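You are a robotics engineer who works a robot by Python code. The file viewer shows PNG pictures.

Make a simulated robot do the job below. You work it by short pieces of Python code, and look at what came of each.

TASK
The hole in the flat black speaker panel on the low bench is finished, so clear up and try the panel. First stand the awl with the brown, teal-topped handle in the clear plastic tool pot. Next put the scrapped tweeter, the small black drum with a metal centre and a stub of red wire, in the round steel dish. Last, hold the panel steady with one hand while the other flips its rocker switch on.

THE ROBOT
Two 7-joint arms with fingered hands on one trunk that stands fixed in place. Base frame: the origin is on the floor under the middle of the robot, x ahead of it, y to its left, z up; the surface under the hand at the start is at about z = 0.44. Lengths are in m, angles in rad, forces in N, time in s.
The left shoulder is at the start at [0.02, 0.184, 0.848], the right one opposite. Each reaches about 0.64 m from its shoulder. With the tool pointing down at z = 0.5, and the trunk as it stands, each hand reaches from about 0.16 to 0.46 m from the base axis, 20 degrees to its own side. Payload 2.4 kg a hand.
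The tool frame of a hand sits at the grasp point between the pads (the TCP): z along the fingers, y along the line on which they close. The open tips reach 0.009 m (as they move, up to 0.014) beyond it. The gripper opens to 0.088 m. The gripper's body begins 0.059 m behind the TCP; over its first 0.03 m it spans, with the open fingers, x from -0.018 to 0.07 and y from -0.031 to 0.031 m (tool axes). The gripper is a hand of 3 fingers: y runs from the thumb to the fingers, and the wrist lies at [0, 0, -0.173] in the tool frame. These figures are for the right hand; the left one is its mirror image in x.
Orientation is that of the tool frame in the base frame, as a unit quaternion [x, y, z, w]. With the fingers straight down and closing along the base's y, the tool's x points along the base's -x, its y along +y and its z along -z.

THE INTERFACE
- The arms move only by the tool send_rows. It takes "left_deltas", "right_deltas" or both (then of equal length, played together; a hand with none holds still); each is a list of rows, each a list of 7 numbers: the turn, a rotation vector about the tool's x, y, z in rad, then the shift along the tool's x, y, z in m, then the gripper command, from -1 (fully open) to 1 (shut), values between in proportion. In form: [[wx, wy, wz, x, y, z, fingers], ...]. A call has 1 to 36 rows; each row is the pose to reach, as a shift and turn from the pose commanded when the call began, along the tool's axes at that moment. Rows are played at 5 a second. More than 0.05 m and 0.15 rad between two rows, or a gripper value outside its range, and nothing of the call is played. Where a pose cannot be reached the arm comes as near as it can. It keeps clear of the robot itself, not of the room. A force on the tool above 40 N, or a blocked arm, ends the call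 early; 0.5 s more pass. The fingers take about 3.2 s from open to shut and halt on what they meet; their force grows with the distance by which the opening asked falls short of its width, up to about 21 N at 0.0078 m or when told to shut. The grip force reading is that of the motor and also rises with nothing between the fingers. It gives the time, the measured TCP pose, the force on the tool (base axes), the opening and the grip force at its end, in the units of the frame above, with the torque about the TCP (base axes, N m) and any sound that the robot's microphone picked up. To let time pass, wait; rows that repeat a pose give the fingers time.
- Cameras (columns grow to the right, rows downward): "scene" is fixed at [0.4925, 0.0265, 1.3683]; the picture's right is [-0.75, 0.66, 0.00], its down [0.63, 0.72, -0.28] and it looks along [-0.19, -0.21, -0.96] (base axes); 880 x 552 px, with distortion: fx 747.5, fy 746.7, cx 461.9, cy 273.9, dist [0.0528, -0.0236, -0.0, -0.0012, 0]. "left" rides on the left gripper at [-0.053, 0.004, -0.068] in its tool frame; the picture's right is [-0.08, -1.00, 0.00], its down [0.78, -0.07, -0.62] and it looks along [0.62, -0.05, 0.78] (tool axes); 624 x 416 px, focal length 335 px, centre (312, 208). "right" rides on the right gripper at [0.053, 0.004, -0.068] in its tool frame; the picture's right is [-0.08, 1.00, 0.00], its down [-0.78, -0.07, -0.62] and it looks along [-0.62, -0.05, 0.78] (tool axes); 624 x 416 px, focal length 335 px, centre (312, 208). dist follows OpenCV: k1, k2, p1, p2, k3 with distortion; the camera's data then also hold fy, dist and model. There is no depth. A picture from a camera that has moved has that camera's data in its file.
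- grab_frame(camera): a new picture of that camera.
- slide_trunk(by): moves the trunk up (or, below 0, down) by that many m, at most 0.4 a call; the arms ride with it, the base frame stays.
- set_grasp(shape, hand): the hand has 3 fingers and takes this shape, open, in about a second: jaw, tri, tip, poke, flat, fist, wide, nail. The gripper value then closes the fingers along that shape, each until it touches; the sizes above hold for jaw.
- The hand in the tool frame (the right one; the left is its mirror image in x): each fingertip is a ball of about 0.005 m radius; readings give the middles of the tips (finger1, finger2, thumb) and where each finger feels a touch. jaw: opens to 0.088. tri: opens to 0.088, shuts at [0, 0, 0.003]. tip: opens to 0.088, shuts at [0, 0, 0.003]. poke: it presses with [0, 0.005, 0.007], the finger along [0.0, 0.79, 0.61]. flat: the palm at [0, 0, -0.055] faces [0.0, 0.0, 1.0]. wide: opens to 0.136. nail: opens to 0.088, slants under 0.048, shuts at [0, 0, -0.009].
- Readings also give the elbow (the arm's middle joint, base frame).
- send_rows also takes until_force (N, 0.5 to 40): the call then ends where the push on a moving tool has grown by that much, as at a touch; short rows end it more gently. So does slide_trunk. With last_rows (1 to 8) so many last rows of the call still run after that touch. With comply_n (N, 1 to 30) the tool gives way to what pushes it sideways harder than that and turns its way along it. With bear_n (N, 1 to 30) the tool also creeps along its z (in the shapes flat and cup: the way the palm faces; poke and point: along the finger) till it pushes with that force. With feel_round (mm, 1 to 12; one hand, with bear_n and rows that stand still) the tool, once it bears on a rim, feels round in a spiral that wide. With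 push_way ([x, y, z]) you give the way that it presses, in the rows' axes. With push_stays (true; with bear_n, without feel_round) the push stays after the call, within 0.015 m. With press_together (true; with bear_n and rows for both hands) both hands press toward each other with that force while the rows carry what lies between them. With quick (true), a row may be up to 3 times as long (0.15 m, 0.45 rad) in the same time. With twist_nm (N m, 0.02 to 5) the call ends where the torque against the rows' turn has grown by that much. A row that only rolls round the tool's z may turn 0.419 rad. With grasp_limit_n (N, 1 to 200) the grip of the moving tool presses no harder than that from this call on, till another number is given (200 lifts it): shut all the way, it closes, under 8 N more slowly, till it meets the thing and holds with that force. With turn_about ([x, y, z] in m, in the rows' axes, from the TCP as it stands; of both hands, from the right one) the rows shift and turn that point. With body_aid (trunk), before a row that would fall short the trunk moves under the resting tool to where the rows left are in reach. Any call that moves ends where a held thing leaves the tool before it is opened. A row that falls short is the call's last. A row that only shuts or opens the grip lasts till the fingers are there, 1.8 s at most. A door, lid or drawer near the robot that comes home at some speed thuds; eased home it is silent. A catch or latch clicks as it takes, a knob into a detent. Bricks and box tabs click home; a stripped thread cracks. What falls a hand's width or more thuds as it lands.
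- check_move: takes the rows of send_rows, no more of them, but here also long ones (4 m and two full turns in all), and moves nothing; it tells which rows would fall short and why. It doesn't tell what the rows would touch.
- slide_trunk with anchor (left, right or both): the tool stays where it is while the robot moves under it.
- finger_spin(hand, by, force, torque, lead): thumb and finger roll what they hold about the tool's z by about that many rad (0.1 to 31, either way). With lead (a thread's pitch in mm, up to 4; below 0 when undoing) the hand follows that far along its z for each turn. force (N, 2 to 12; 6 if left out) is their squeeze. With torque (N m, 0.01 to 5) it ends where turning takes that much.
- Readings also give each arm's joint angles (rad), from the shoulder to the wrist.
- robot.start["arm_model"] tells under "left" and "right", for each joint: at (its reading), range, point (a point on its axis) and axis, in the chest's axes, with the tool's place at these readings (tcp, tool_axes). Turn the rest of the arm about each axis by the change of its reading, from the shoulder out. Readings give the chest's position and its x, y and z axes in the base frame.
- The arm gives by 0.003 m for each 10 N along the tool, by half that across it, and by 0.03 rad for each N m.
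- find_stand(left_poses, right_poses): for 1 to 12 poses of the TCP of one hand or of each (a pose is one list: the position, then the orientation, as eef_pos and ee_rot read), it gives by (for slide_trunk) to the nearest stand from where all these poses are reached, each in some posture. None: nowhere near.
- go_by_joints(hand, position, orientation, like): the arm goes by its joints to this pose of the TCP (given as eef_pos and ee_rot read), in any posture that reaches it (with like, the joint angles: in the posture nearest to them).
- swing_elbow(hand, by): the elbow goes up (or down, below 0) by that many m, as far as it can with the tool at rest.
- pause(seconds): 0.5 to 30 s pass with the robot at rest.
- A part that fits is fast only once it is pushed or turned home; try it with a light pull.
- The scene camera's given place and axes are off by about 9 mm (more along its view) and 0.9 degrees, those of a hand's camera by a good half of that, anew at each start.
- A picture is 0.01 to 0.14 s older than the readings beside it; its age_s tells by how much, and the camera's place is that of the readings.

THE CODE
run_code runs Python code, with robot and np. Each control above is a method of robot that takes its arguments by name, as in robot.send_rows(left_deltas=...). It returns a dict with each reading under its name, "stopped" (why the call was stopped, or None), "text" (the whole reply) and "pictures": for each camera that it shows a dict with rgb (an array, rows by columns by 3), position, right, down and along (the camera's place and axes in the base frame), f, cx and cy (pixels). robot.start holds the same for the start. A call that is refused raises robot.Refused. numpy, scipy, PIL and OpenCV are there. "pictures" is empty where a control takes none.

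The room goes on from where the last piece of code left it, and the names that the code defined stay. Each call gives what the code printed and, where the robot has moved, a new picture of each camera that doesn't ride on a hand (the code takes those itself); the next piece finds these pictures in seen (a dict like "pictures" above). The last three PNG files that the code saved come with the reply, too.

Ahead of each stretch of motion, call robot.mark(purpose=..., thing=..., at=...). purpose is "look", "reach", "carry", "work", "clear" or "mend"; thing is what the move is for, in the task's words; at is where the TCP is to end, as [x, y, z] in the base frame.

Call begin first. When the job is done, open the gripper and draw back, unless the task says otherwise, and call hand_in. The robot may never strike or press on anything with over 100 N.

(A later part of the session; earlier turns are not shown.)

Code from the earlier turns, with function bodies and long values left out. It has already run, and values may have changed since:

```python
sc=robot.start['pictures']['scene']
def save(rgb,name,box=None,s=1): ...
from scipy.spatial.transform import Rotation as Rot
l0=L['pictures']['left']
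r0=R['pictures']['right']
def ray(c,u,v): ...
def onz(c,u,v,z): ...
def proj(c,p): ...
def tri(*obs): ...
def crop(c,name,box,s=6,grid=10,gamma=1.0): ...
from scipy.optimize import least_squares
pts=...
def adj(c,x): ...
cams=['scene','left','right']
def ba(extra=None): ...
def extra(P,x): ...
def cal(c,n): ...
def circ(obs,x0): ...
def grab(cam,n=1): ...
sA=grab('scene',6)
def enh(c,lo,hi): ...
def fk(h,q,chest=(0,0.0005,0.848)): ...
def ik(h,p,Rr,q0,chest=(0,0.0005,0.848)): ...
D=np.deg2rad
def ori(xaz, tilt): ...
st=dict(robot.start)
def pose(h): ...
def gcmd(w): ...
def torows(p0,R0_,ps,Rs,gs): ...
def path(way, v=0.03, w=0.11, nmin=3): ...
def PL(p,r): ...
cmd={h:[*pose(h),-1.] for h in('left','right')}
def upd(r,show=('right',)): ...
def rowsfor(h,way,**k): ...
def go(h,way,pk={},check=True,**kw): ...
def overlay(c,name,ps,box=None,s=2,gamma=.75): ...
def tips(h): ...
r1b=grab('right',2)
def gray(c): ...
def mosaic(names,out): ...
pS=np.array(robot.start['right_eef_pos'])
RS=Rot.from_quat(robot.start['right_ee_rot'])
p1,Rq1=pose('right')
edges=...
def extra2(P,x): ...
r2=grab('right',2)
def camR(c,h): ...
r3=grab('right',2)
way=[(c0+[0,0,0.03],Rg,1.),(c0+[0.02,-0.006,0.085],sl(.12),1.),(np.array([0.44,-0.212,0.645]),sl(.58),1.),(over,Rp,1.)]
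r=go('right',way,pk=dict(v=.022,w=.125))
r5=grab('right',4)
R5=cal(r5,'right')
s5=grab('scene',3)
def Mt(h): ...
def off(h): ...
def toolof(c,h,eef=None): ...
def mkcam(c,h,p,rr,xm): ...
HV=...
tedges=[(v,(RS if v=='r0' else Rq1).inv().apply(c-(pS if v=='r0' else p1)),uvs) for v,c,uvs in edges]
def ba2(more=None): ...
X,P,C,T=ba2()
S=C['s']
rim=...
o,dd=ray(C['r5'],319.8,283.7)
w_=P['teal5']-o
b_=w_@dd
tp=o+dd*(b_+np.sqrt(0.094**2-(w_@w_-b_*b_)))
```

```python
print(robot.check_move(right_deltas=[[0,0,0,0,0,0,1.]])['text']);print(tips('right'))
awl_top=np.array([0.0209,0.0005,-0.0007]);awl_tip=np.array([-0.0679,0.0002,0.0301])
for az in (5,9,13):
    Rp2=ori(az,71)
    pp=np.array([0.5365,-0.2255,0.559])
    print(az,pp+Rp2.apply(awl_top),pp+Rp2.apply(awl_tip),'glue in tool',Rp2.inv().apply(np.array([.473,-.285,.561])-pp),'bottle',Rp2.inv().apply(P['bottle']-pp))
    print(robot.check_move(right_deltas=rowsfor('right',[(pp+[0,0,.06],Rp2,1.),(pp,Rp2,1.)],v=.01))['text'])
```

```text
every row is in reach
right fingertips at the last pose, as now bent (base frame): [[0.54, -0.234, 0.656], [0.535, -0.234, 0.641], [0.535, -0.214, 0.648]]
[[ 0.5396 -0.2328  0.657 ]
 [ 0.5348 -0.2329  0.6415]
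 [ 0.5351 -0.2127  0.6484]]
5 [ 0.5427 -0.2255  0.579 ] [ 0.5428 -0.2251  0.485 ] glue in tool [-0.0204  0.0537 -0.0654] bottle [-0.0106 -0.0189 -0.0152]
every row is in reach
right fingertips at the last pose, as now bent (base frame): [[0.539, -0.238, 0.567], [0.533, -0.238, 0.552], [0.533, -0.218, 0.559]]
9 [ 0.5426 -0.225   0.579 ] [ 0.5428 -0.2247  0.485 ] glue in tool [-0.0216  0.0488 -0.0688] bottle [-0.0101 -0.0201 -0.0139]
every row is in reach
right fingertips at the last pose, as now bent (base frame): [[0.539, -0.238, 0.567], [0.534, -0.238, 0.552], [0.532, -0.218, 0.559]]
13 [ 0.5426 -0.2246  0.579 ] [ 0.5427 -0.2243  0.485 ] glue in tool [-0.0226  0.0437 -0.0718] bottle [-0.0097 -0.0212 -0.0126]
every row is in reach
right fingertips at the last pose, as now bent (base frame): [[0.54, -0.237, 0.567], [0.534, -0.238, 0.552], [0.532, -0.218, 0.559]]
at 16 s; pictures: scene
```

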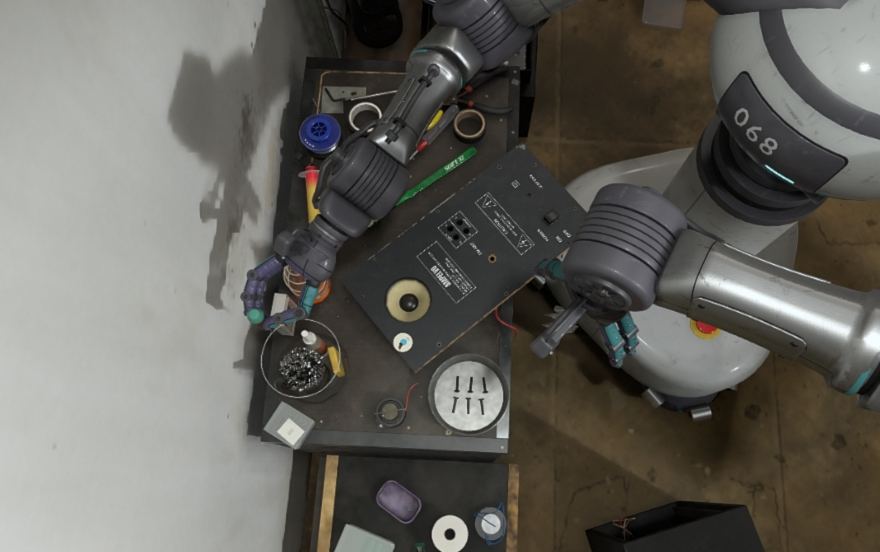

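```python
cmd['right']=[*pose('right'),1.0]
Rp2=Rot.from_rotvec([D(2.5),0,0])*ori(8,70.5)
pp=np.array([0.537,-0.2255,0.562])
print(pp+Rp2.apply(awl_top),pp+Rp2.apply(awl_tip))
robot.mark(purpose='carry',thing='awl to the clear plastic tool pot',at=[0.537,-0.2255,0.559])
r=go('right',[(pp+[-0.001,0,.06],Rp2,1.),(pp,Rp2,1.)],pk=dict(v=.006),until_force=2.5)
r6=grab('right',3);R6=mkcam(r6,'right',*toolof(r6,'right',st['right_eef_pos']),X['right'])
print(toolof(r6,'right')[0],(pose('right')[1]*Rp2.inv()).as_rotvec())
ring=[np.array([rim[0][0]+rim[0][3]*np.cos(a),rim[0][1]+rim[0][3]*np.sin(a),rim[0][2]]) for a in np.arange(0,6.28,.3)]
overlay(R6,'r.png',[P['bottle'],*tips('right')]+ring)
crop(grab('scene',2),'a.png',(230,240,370,410),7,gamma=.7)
```

```text
[ 0.5433 -0.226   0.5819] [ 0.5427 -0.2217  0.488 ]
t 20.6 stopped: None
   right_eef_pos: [0.537, -0.2262, 0.5622]
   right_ee_rot: [0.815, 0.046, 0.575, -0.059]
   right_force: [0.1, -0.3, 0.0]
   right_grip_width: 0.01
   right_grip_force: 9.0
   right_fingertips: [[0.0081, 0.0107, 0.0028], [-0.0081, 0.0098, 0.0031], [-0.0002, -0.01, 0.0035]]
   right_touch: [[0.0068, 0.0082, 0.0036], [-0.0068, 0.006, 0.0039], [-0.0003, -0.0052, 0.0029]]
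   right_joint angles: [0.628, 0.494, 2.457, 1.014, -2.836, -0.155, 2.079]
   right_elbow: [0.1653, -0.2842, 0.6831]
   right joints allow a turn about the tool's z of: [1.222, -5.061]
   chest position: [0.0, 0.0005, 0.8476]
   rows 17 err [ 0.     -0.0007  0.0002] [-0.0006  0.0045  0.0038]
[ 0.5375 -0.2266  0.5626] [-0.0006  0.0045  0.0038]
at 21 s; pictures: scene, r.png, a.png
```

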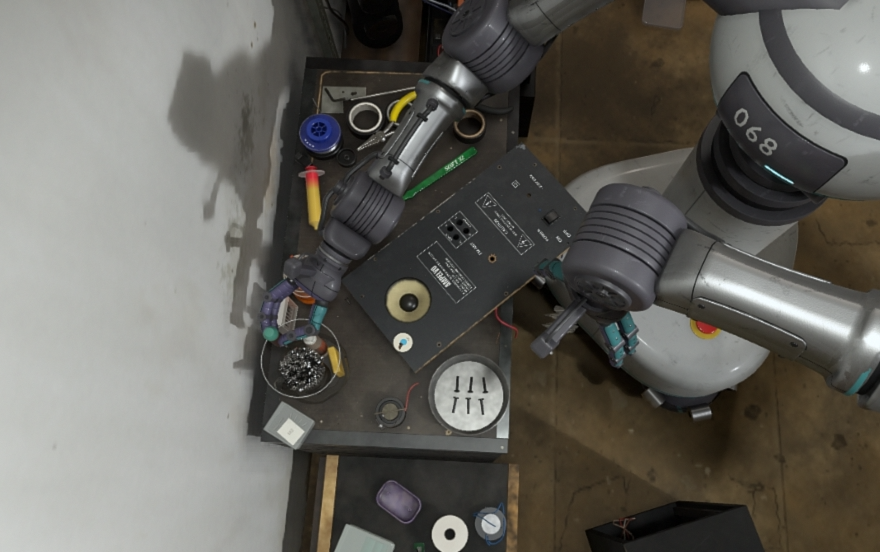

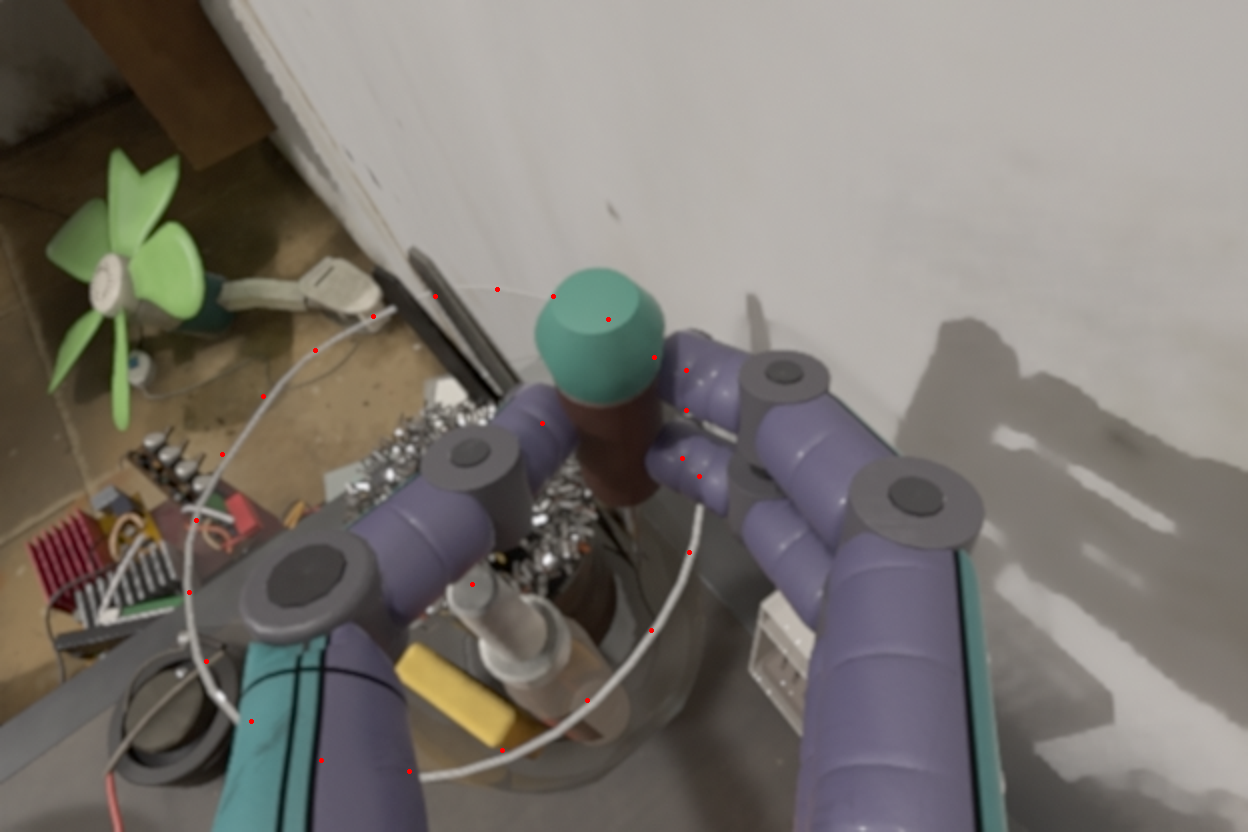

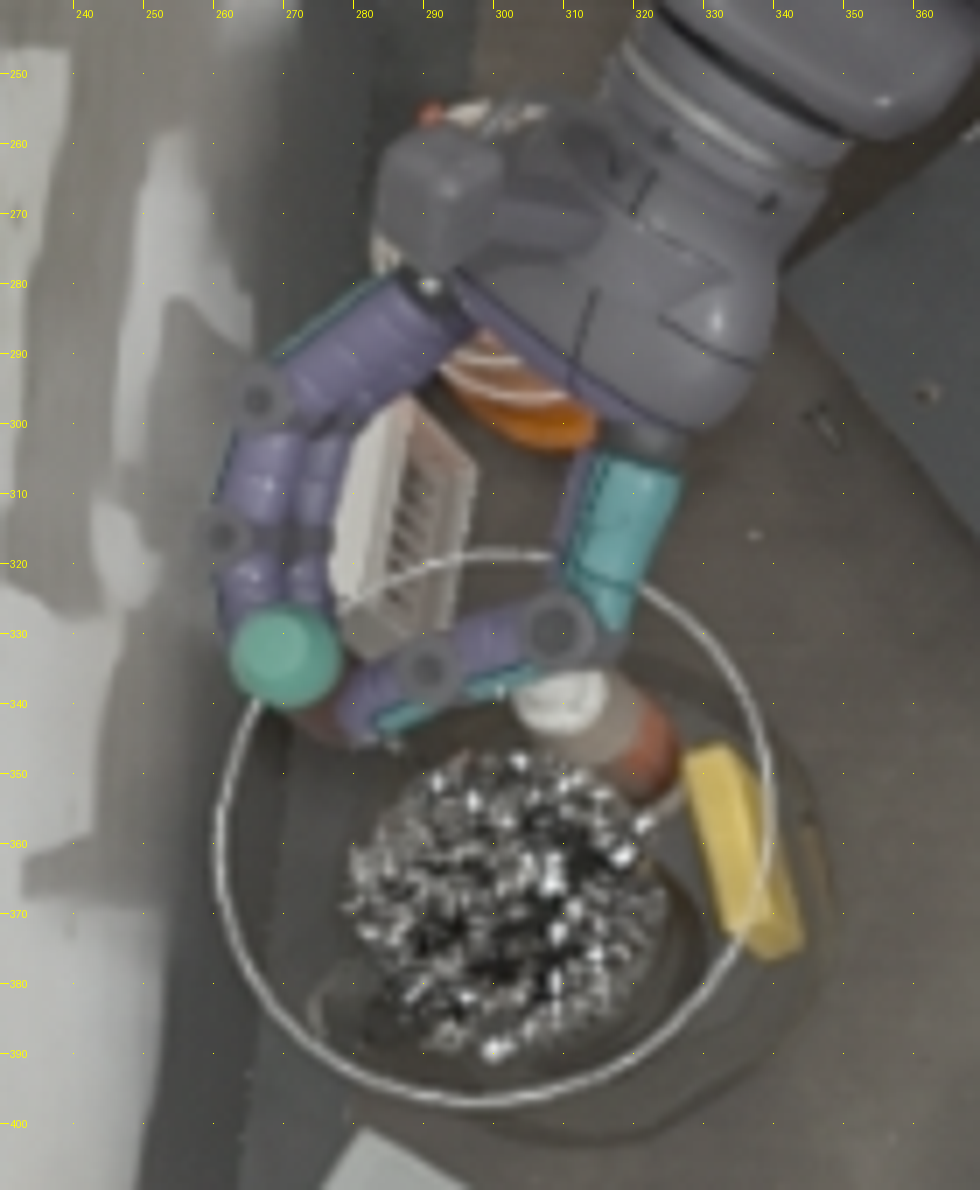

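```python
r=go('right',[(pp+[0,0.0005,-0.004],Rp2,1.)],pk=dict(v=.004),until_force=2.0)
robot.mark(purpose='clear',thing='awl in the clear plastic tool pot',at=[float(a) for a in cmd['right'][0]])
r=robot.send_rows(right_deltas=[[0,0,0,0,0,0,gcmd(.023)]]*2);upd(r);cmd['right'][2]=gcmd(.023)
r7=grab('right',3);save(r7['rgb'],'r.png',None,2)
crop(grab('scene',2),'a.png',(230,240,370,410),7,gamma=.7)
```

```text
t 21.7 stopped: None
   right_eef_pos: [0.5371, -0.2267, 0.5579]
   right_ee_rot: [0.815, 0.047, 0.575, -0.059]
   right_force: [-0.8, 0.8, -0.8]
   right_grip_width: 0.01
   right_grip_force: 8.6
   right_fingertips: [[0.0081, 0.0107, 0.0028], [-0.0081, 0.0098, 0.0031], [-0.0002, -0.01, 0.0035]]
   right_touch: [[0.0072, 0.0081, 0.0029], [-0.0074, 0.0064, 0.0039], [-0.0003, -0.0056, 0.0029]]
   right_joint angles: [0.627, 0.48, 2.457, 0.988, -2.84, -0.136, 2.073]
   right_elbow: [0.1659, -0.2815, 0.6819]
   right joints allow a turn about the tool's z of: [1.222, -5.061]
   chest position: [0.0001, 0.0005, 0.8476]
   rows 4 err [ 0.0001 -0.0017 -0.0001] [-0.0017  0.0044  0.0055]
t 23.0 stopped: None
   right_eef_pos: [0.5371, -0.2266, 0.5581]
   right_ee_rot: [0.814, 0.047, 0.575, -0.059]
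   right_force: [-1.1, -0.4, 0.4]
   right_mean force: [0.1, -0.13, -0.08]
   right_grip_width: 0.0226
   right_grip_force: 0.0
   right_fingertips: [[0.008, 0.0172, 0.0032], [-0.008, 0.0161, 0.0032], [0.0, -0.0182, 0.0032]]
   right_joint angles: [0.627, 0.48, 2.457, 0.988, -2.84, -0.136, 2.073]
   right_elbow: [0.1659, -0.2815, 0.6819]
   right joints allow a turn about the tool's z of: [1.222, -5.061]
   chest position: [0.0, 0.0005, 0.8476]
at 23 s; pictures: scene, r.png, a.png
```

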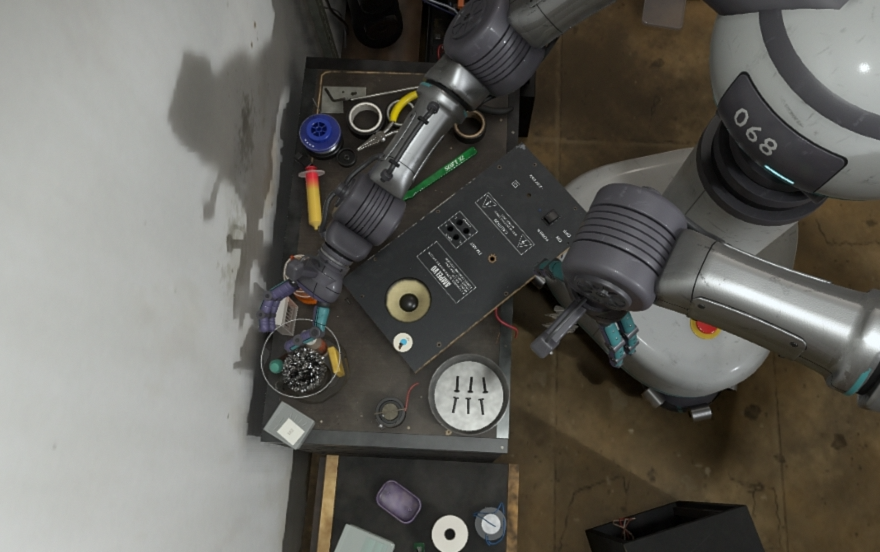

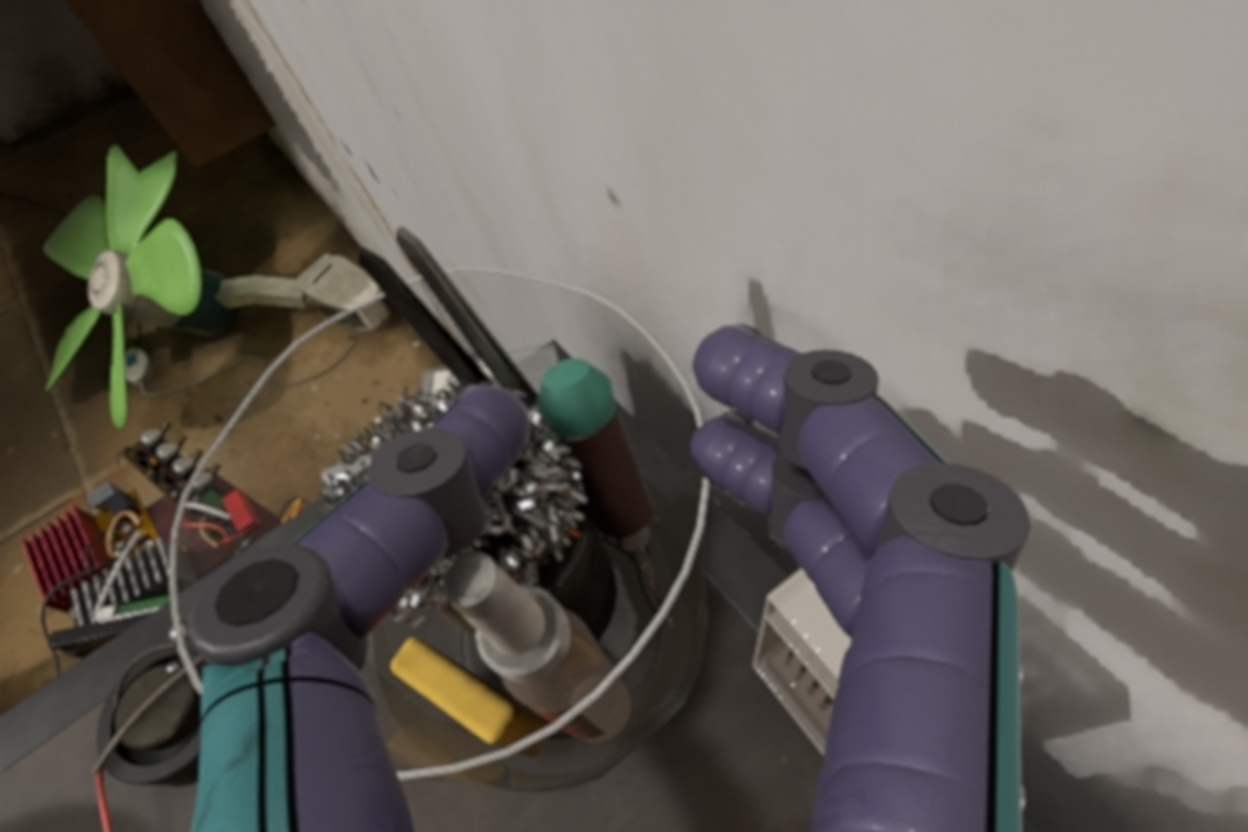

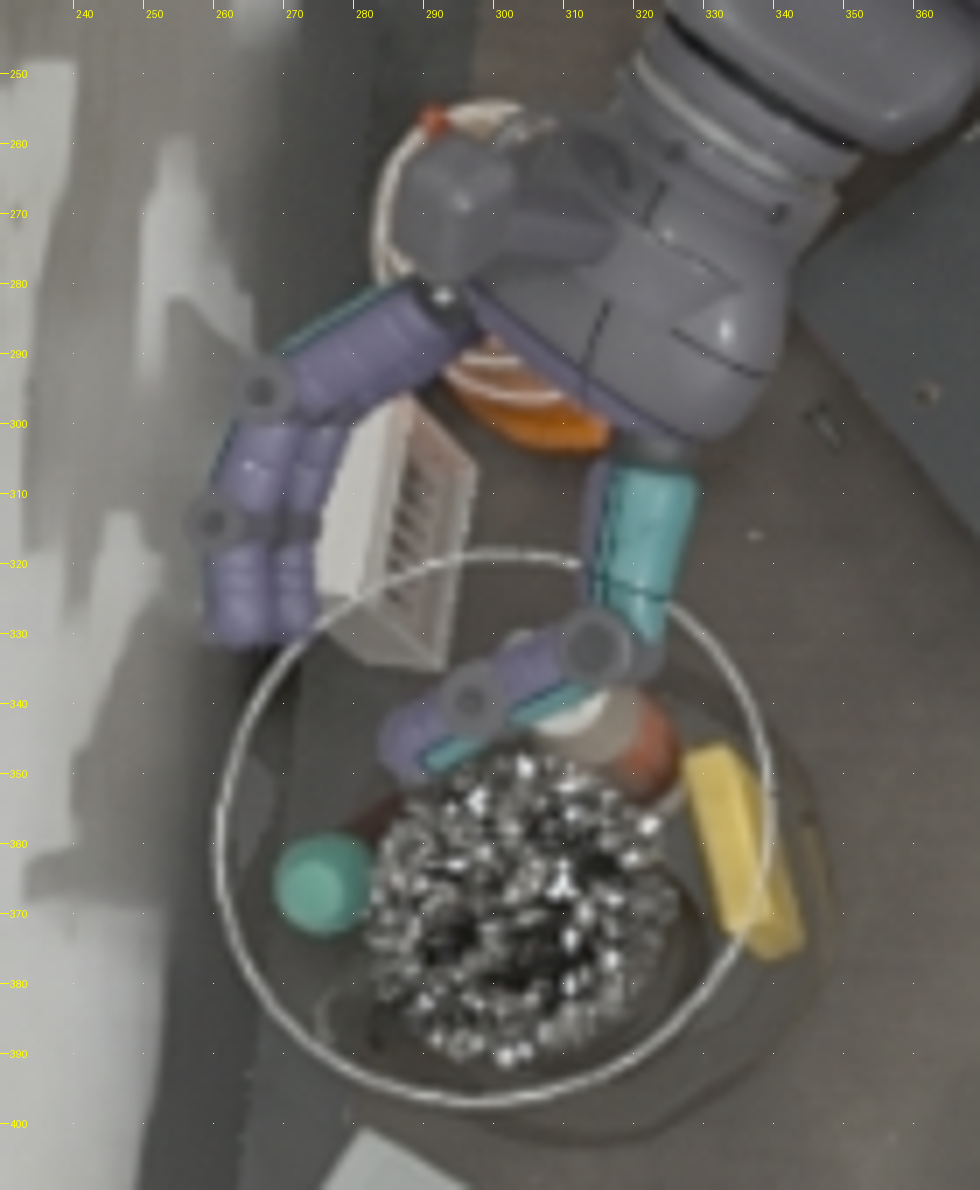

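```python
R7=mkcam(r7,'right',*toolof(r7,'right',st['right_eef_pos']),X['right'])
top,e=tri((S,275,365.7),(R7,287,188));print(top,e)
o,dd=ray(R7,328,303);w_=top-o;b_=w_@dd;tp=o+dd*(b_+np.sqrt(0.09**2-(w_@w_-b_*b_)));print(tp,np.degrees(np.arccos((top-tp)[2]/0.09)))
crop(enh(r6,0,150),'r.png',(35,300,145,416),9)
crop(enh(sA,0,130),'a.png',(360,370,440,440),12)
crop(enh(r1b,0,150),'b.png',(510,175,620,255),9)
```

```text
[ 0.5673 -0.21    0.5252] [0.0012731393732065208, 0.0012731393732066006]
[ 0.5462 -0.2236  0.4387] 16.19891074986152
at 23 s; pictures: r.png, a.png, b.png
```

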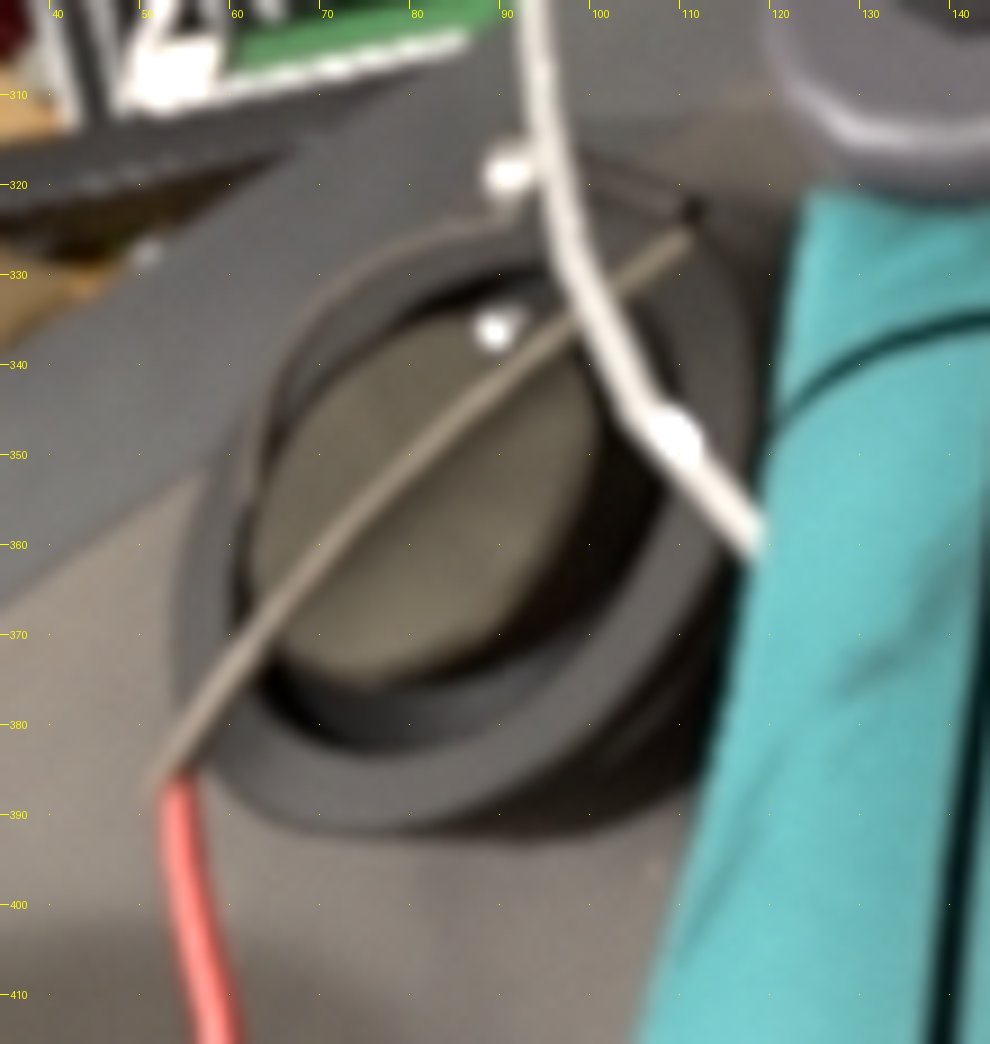

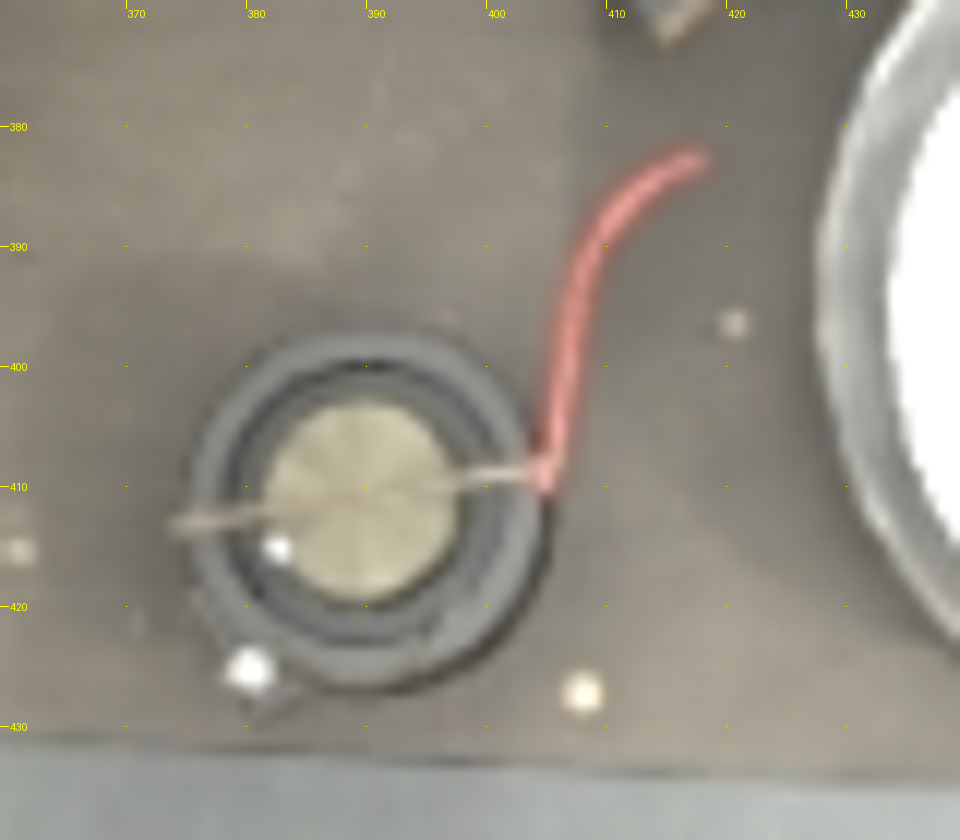

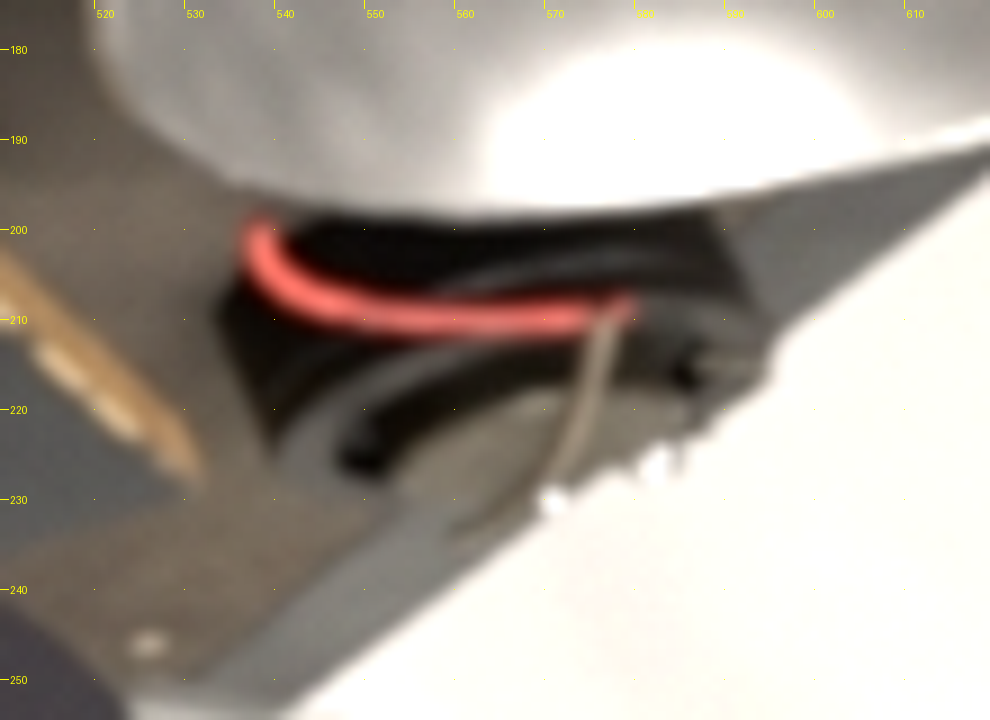

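```python
tw=circ([(S,[(390,397),(375,411),(389.5,426),(404.3,411.5)]),(R6,[(54,368),(58,386),(73,392.3),(95,385),(112,366),(118.5,345)])],[.5,-.09,.455,.018]);print('tweeter top',tw)
print(tri((S,405,409),(R6,54,386),(C['r1'],577,209)),tri((S,380.3,425.2),(R6,91,319)))
dish=circ([(S,[(468,353),(427.5,393),(509,394),(468,434.3)]),(C['r0'],[(560,44),(593.5,75),(520,140),(486.5,110),(510,63),(570,120)]),(C['r1'],[(560,198.5),(520,178),(535,194.5),(600,194.5)])],[.42,-.05,.47,.05]);print('dish',dish)
print('dish floor',circ([(S,[(468,360.3),(434,395),(502.7,396),(468,430.5)]),(C['r0'],[(573,70),(512,126.5),(550,111.5),(560,50)])],[.42,-.05,.45,.04]))
for i in range(6): print(P['scr%d'%i],P['scr%d'%(i+6)])
print('panel corner',onz(S,415,372.7,.475))
c0=cmd['right'][0]
for tl in (22,28,35,42):
    Rt=ori(12,tl);pt=np.array([*tw[0][:2],0.452])
    w=[(c0+[-0.008,0.003,0.025],Rp2,gcmd(.026)),(np.array([0.485,-0.15,0.585]),ori(10,52),gcmd(.05)),(pt+[-0.02,-0.004,0.075],Rt,gcmd(.058)),(pt,Rt,gcmd(.058))]
    print(tl,robot.check_move(right_deltas=rowsfor('right',w,v=.02))['text'])
    q=np.array(st['right_joint angles']);ps,Rs,_=path([tuple(cmd['right'])]+w,v=.02)
    for p,r_ in zip(ps,Rs): q,e=ik('right',p,r_,q,(0,0,.79))
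    print(q,e,fk('right',q,(0,0,.79))[2][[3,5]].ravel())
```

```text
tweeter top (array([ 0.5026, -0.0909,  0.4536,  0.0181]), np.float64(0.0008417574480296085))
(array([ 0.4867, -0.0804,  0.4558]), [0.0004253005547774139, 0.0011055432370024139, 0.0008229076905265761]) (array([ 0.5219, -0.0856,  0.4556]), [0.00023651845548565772, 0.00023651845548561682])
dish (array([ 0.4167, -0.042 ,  0.4621,  0.0506]), np.float64(0.002886143184542035))
dish floor (array([ 0.4167, -0.0421,  0.4415,  0.0433]), np.float64(0.00047656405961418735))
[ 0.4251 -0.056   0.4478] [ 0.411  -0.0692  0.4445]
[ 0.4131 -0.0441  0.4477] [ 0.3988 -0.0565  0.4448]
[ 0.3994 -0.0313  0.4478] [ 0.3881 -0.0461  0.4445]
[ 0.4309 -0.0504  0.4465] [ 0.4458 -0.0389  0.4463]
[ 0.4201 -0.0393  0.4468] [ 0.4328 -0.0256  0.4461]
[ 0.4091 -0.0278  0.4467] [ 0.4199 -0.0128  0.4465]
panel corner [ 0.4498 -0.1028  0.475 ]
22 right hand would fall short: row 15, 16, 17 (row 15: the arm is stretched; short by 0.009 m and 0.0 rad; no clear posture reaches the last pose from here; with body_aid the robot looks for a place from which the rows are in reach)
right fingertips at the last pose, as now bent (base frame): [[0.514, -0.107, 0.452], [0.499, -0.109, 0.446], [0.499, -0.074, 0.449]]
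[ 1.0622 -0.0528  2.292   0.3355 -2.4661 -0.9234  1.6959] 0.003054564522765185 [ 0.236  -0.1519  0.6895  0.4392 -0.1044  0.6125]
28 right hand would fall short: row 15, 16 (row 15: the arm is stretched; short by 0.01 m and 0.0 rad; the last pose is in reach with the trunk moved by -0.05 m; with body_aid the robot looks for a place from which the rows are in reach)
right fingertips at the last pose, as now bent (base frame): [[0.514, -0.107, 0.453], [0.5, -0.109, 0.445], [0.499, -0.074, 0.449]]
[ 0.9269  0.0877  2.2597  0.6961 -2.5586 -0.9388  1.8618] 0.0002900184715837407 [ 0.2218 -0.185   0.6594  0.4232 -0.1078  0.6049]
35 right hand would fall short: row 16 (row 16: the arm is stretched; short by 0.005 m and 0.0 rad; the last pose is in reach with the trunk moved by -0.05 m; with body_aid the robot looks for a place from which the rows are in reach)
right fingertips at the last pose, as now bent (base frame): [[0.513, -0.107, 0.454], [0.5, -0.109, 0.444], [0.5, -0.074, 0.449]]
[ 0.8376  0.1636  2.2476  0.8768 -2.6575 -0.8646  1.9718] 0.00015956853907874262 [ 0.2087 -0.203   0.6422  0.4055 -0.1115  0.5938]
42 every row is in reach
right fingertips at the last pose, as now bent (base frame): [[0.513, -0.107, 0.455], [0.501, -0.109, 0.444], [0.5, -0.074, 0.449]]
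[ 0.7638  0.2109  2.2444  0.9834 -2.7774 -0.7646  2.0733] 0.00012142850324483747 [ 0.1964 -0.2143  0.6294  0.3893 -0.115   0.5807]
at 23 s; pictures: scene
```

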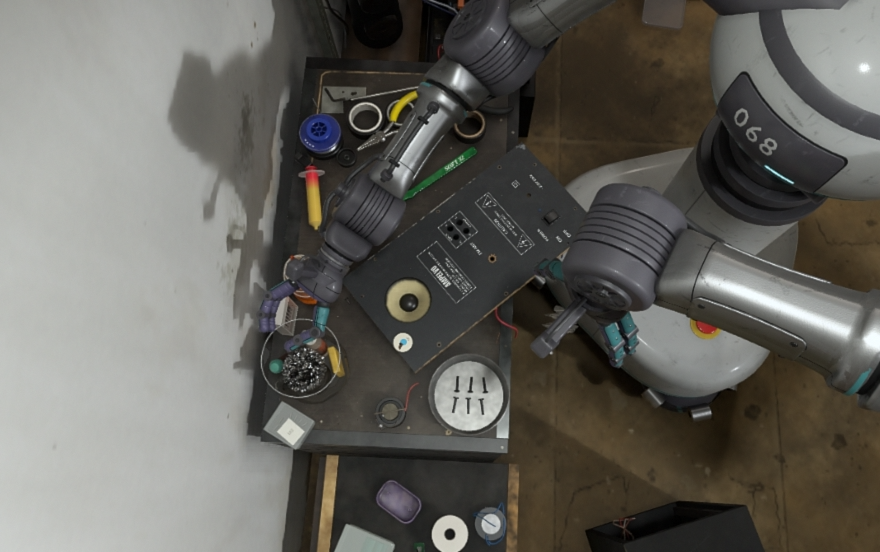

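```python
Rt=ori(12,25);zb=0.4395
pt=np.array([tw[0][0],tw[0][1],zb+0.0055+0.008*np.sin(D(25))+0.0005])-Rt.apply([0,0,.003]);print(pt)
pre=pt-Rt.apply([0,0,.035])
w=[(c0+[-0.006,0.002,0.025],Rp2,gcmd(.024)),(np.array([0.495,-0.155,0.592]),ori(10,48),gcmd(.05)),(pre+[0,0,0.058],Rt,gcmd(.057))]
robot.mark(purpose='reach',thing='scrapped tweeter',at=[float(a) for a in pt])
r=go('right',w,pk=dict(v=.018,w=.1))
if not r['stopped'] and 'out of reach' not in r['text']:
    r=robot.slide_trunk(by=-0.058);upd(r);cmd['right'][0]=pre.copy();cmd['left'][0]=cmd['left'][0]-[0,0,.058]
def hcam(h,n=2):
    c=grab(h,n);return mkcam(c,h,*toolof(c,h,st[h+'_eef_pos']),X[h])
def ringpts(x,n=16): return [np.array([x[0]+x[3]*np.cos(a),x[1]+x[3]*np.sin(a),x[2]]) for a in np.linspace(0,2*np.pi,n,endpoint=False)]
R8=hcam('right');print(pre,pose('right')[0])
overlay(R8,'r.png',[*tips('right')]+ringpts(tw[0])+ringpts(dish[0],30))
```

```text
[ 0.5014 -0.0912  0.4516]
t 27.0 stopped: None
   right_eef_pos: [0.4861, -0.0954, 0.5411]
   right_ee_rot: [0.971, 0.104, 0.212, -0.022]
   right_force: [0.9, -0.2, -0.4]
   right_grip_width: 0.0563
   right_grip_force: 0.1
   right_fingertips: [[0.0082, 0.0341, 0.0036], [-0.0084, 0.0341, 0.0046], [0.0005, -0.0343, 0.0032]]
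   right_joint angles: [1.021, 0.267, 1.988, 0.995, -2.346, -1.093, 2.056]
   right_elbow: [0.2276, -0.224, 0.7332]
   right joints allow a turn about the tool's z of: [1.222, -5.236]
   chest position: [0.0006, 0.0005, 0.8472]
   rows 13 err [-0.0008 -0.0012 -0.0002] [-0.0027  0.0061  0.0037]
t 28.3 stopped: None
   right_eef_pos: [0.4868, -0.0966, 0.4829]
   right_ee_rot: [0.971, 0.104, 0.212, -0.022]
   right_force: [0.5, -0.4, 0.0]
   right_grip_width: 0.0563
   right_grip_force: 0.0
   right_fingertips: [[0.0082, 0.0341, 0.0036], [-0.0084, 0.0341, 0.0046], [0.0005, -0.0343, 0.0032]]
   right_joint angles: [1.014, 0.264, 2.004, 0.993, -2.356, -1.096, 2.049]
   right_elbow: [0.2274, -0.2238, 0.6736]
   chest position: [-0.0001, 0.0009, 0.7898]
[ 0.4869 -0.0942  0.4833] [ 0.4868 -0.0966  0.4829]
at 28 s; pictures: scene, r.png
```

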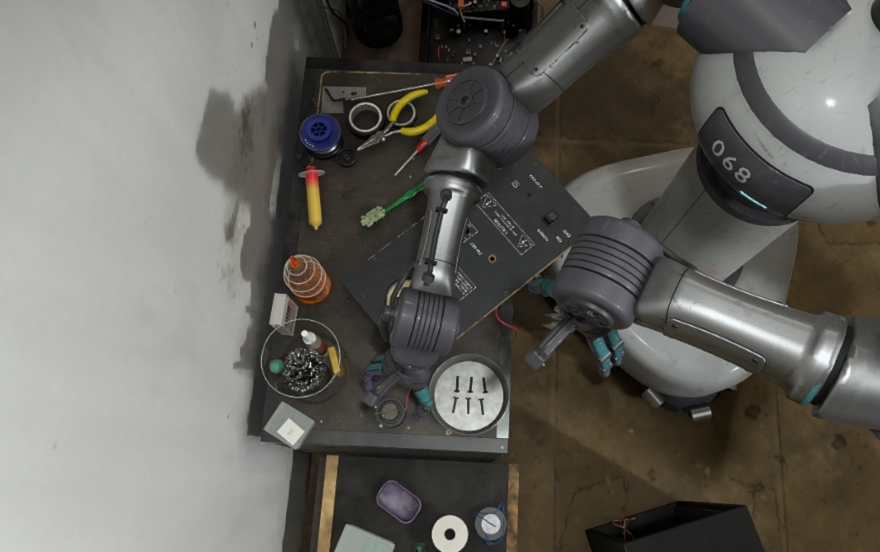

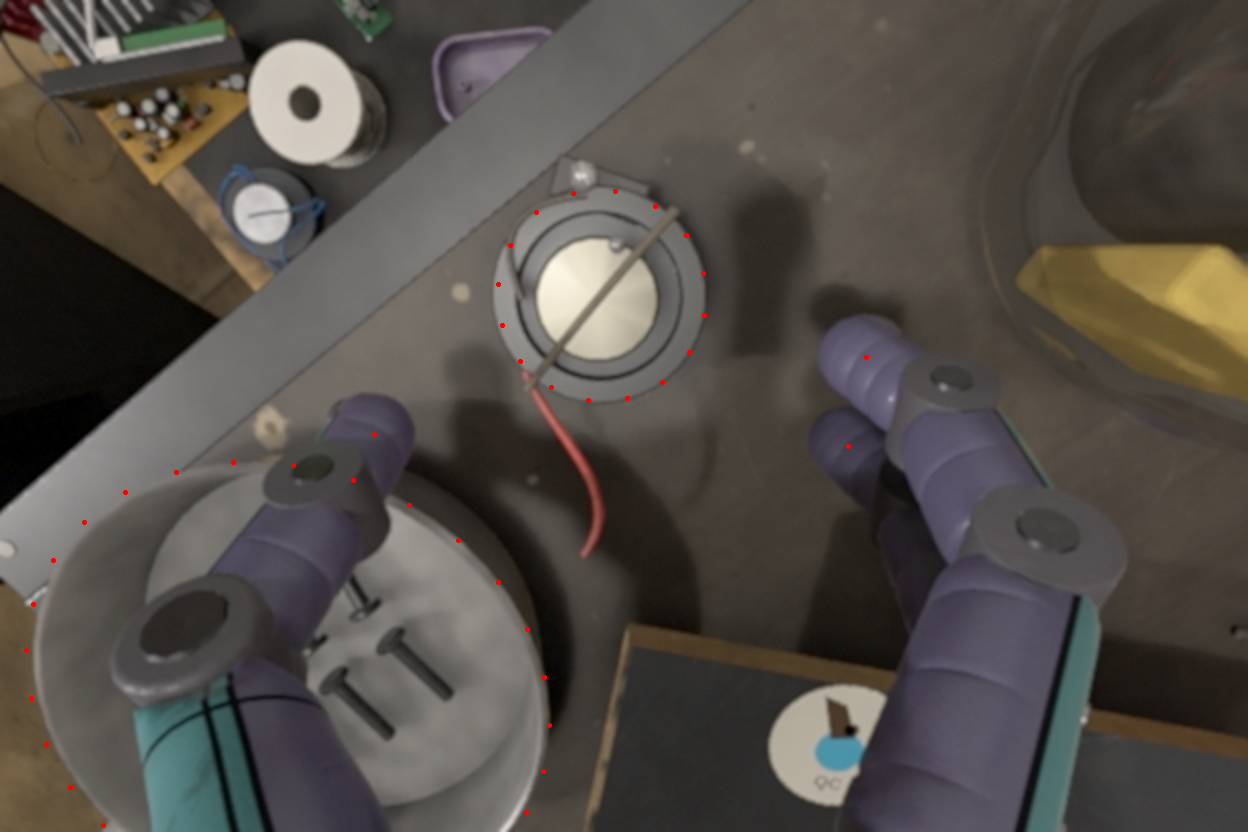

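```python
twc=onz(R8,299.8,147.3,0.4545);print(twc,'bench',tri((S,408,427.3),(R8,230.3,145.8)),tri((S,361,415.3),(R8,373.3,73.3)))
pt[:2]=(twc-Rt.apply([0,0,.003]))[:2]
cmd['right'][0]=toolof(R8,'right')[0]*0+pose('right')[0]
r=go('right',[(pt-Rt.apply([0,0,.012]),Rt,gcmd(.054)),(pt,Rt,gcmd(.052))],pk=dict(v=.004),until_force=2.5)
R9=hcam('right');print(pt,pose('right')[0])
overlay(R9,'r.png',[*tips('right')]+ringpts(tw[0])+ringpts(dish[0],30))
```

```text
[ 0.5034 -0.0907  0.4545] bench (array([ 0.4988, -0.0628,  0.4391]), [6.78396013188281e-07, 6.783960132102706e-07]) (array([ 0.5326, -0.113 ,  0.4393]), [3.697286531783519e-05, 3.697286531772971e-05])
t 31.1 stopped: stopped in row 11 (right hand): the force on the tool changed by as much as was asked; the commanded pose now lies on the row's line, as far along as the tool got
   right_eef_pos: [0.5014, -0.0922, 0.4519]
   right_ee_rot: [0.971, 0.103, 0.213, -0.021]
   right_force: [0.6, 0.2, 0.9]
   right_grip_width: 0.053
   right_grip_force: 0.1
   right_fingertips: [[0.0079, 0.0309, 0.0026], [-0.0082, 0.0311, 0.0023], [-0.0001, -0.0322, 0.0023]]
   right_touch: [-, [-0.011, 0.0326, 0.009], -]
   right_joint angles: [1.042, 0.087, 1.991, 0.595, -2.3, -0.913, 1.887]
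   right_elbow: [0.2344, -0.1794, 0.6791]
   right joints allow a turn about the tool's z of: [1.222, -5.061]
   chest position: [-0.0001, 0.0009, 0.7898]
   stopped in row 11 (right hand): the force on the tool changed by as much as was asked; the commanded pose now lies on the row's line, as far along as the tool got
[ 0.5021 -0.091   0.4516] [ 0.5014 -0.0922  0.4519]
at 31 s; pictures: scene, r.png
```

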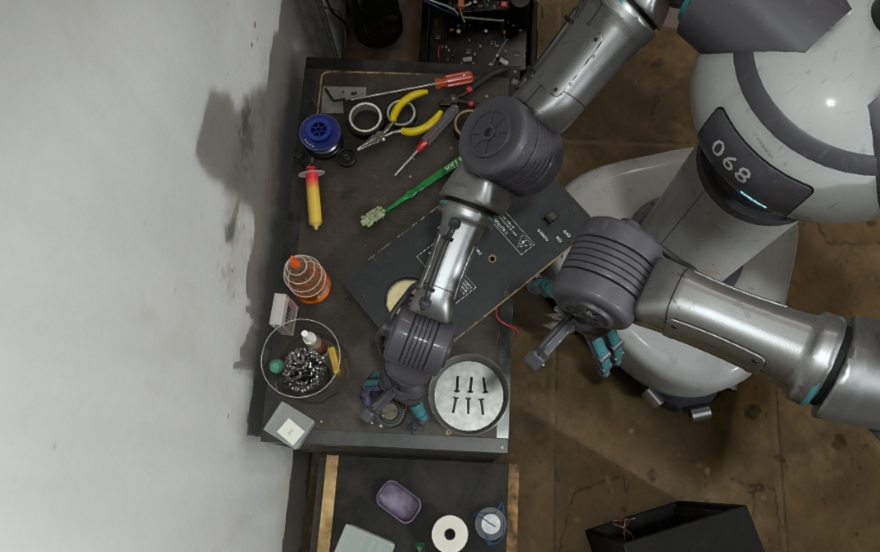

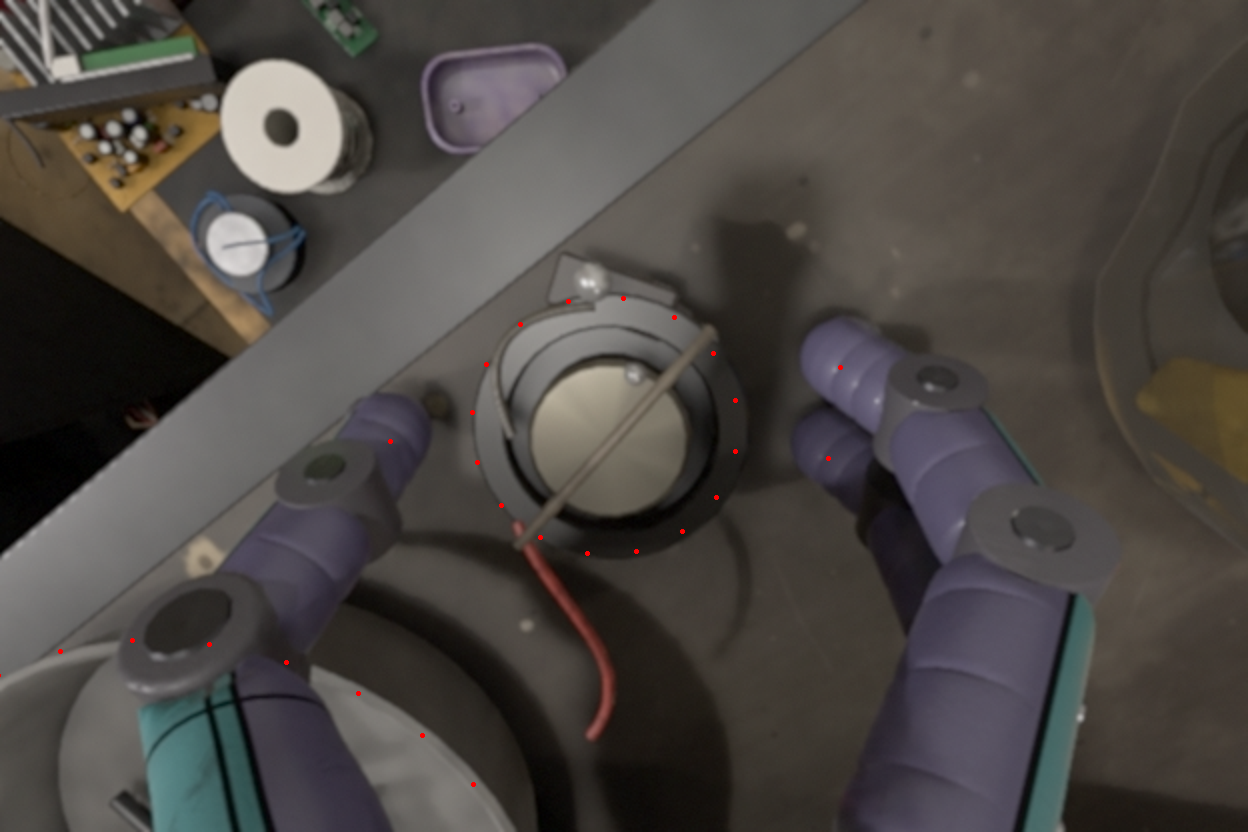

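```python
up=Rt.inv().apply([0,0,0.0007])
r=robot.send_rows(right_deltas=[[0,0,0,*map(float,up),gcmd(.046)]]+[[0,0,0,*map(float,up),1.0]]*2,grasp_limit_n=9);upd(r)
cmd['right']=[*pose('right'),1.0]
R10=hcam('right');save(R10['rgb'],'r.png',None,2)
ptg,Rtg=pose('right')
print('wire tip',tri((S,418,383),(R8,291,278),(R9,295,369)),'tab',onz(R9,281.5,127,.455))
```

```text
t 33.4 stopped: None
   right_eef_pos: [0.5026, -0.0895, 0.4545]
   right_ee_rot: [0.971, 0.104, 0.214, -0.021]
   right_force: [-0.1, -1.0, 3.1]
   right_mean force: [0.24, 0.17, 1.76]
   right_grip_width: 0.0304
   right_grip_force: 9.2
   right_fingertips: [[0.0077, 0.0188, 0.003], [-0.0079, 0.0219, 0.0039], [-0.0008, -0.0202, 0.0018]]
   right_touch: [[0.0052, 0.0186, 0.0067], [-0.007, 0.0191, 0.0037], [-0.0004, -0.0175, 0.0018]]
   right_joint angles: [1.042, 0.096, 1.99, 0.618, -2.304, -0.923, 1.901]
   right_elbow: [0.2329, -0.1822, 0.6772]
   right joints allow a turn about the tool's z of: [1.222, -5.061]
   chest position: [-0.0002, 0.0009, 0.7898]
wire tip (array([ 0.4543, -0.0944,  0.4544]), [0.0006247090593679048, 0.00047903560212170563, 0.0010548366359216994]) tab [ 0.5251 -0.0828  0.455 ]
at 33 s; pictures: scene, r.png
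```

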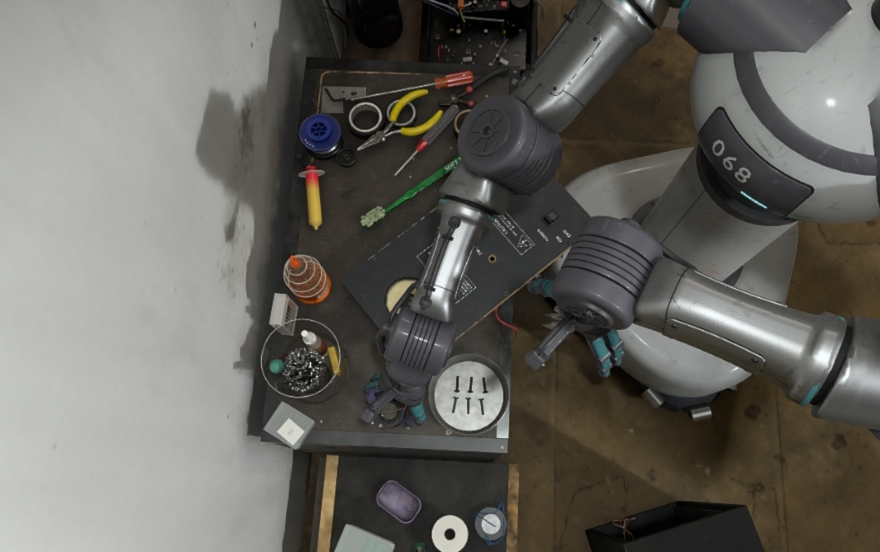

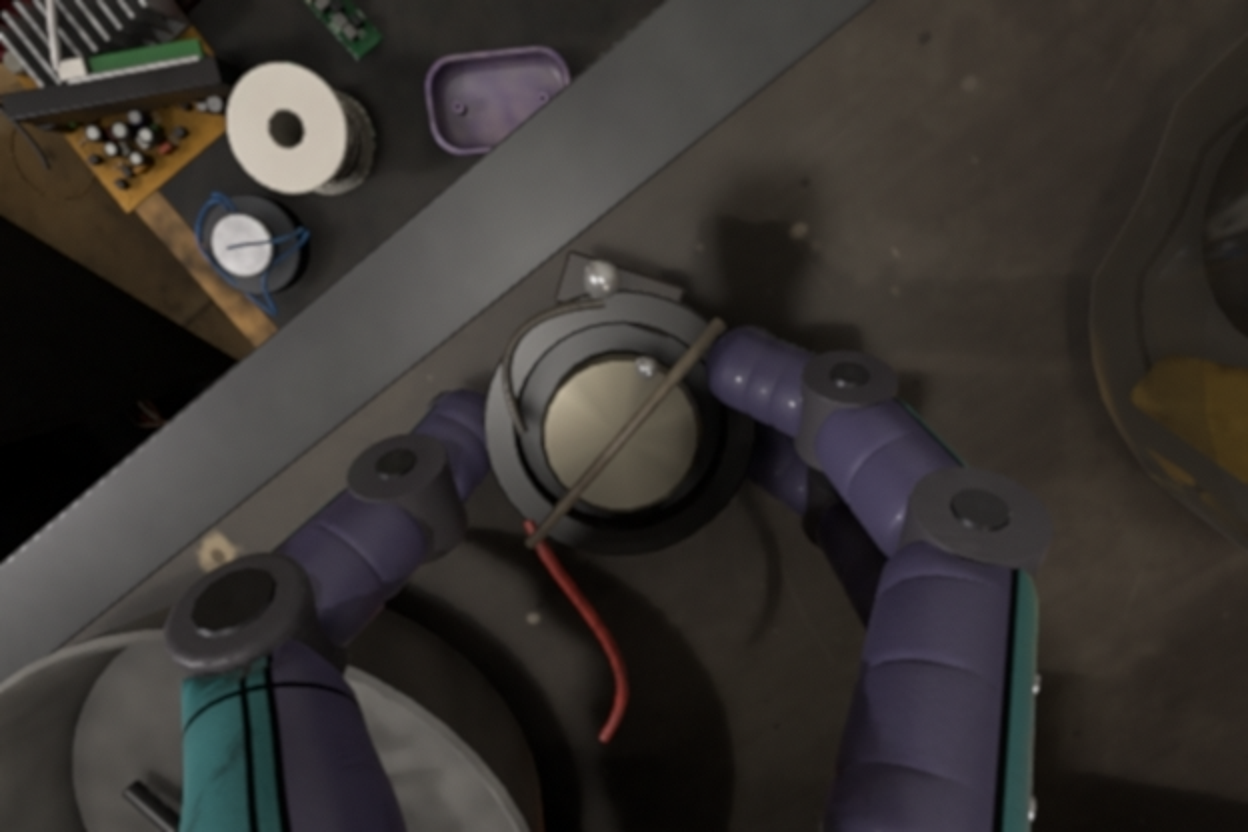

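```python
robot.mark(purpose='carry',thing='scrapped tweeter to the round steel dish',at=[0.425,-0.04,0.46])
r=go('right',[(ptg+[-0.001,0,0.009],Rt,1.)],pk=dict(v=.004))
R11=hcam('right');save(R11['rgb'],'r.png',None,2)
crop(grab('scene',2),'a.png',(350,350,520,450),7,gamma=.7)
```

```text
t 34.9 stopped: None
   right_eef_pos: [0.5004, -0.0914, 0.4619]
   right_ee_rot: [0.971, 0.102, 0.216, -0.024]
   right_force: [-1.1, 0.3, 0.6]
   right_grip_width: 0.0303
   right_grip_force: 9.0
   right_fingertips: [[0.008, 0.0181, 0.0026], [-0.0079, 0.0219, 0.0039], [-0.0008, -0.0202, 0.0018]]
   right_touch: [[0.0045, 0.0177, 0.008], [-0.0067, 0.0192, 0.0045], [-0.0009, -0.0171, 0.0022]]
   right_joint angles: [1.038, 0.145, 1.983, 0.721, -2.311, -0.962, 1.948]
   right_elbow: [0.2316, -0.1936, 0.6766]
   right joints allow a turn about the tool's z of: [1.222, -5.061]
   chest position: [0.0, 0.0009, 0.7898]
   rows 5 err [-0.0012 -0.0019 -0.0016] [ 0.0028 -0.0011  0.0004]
at 35 s; pictures: scene, r.png, a.png
```

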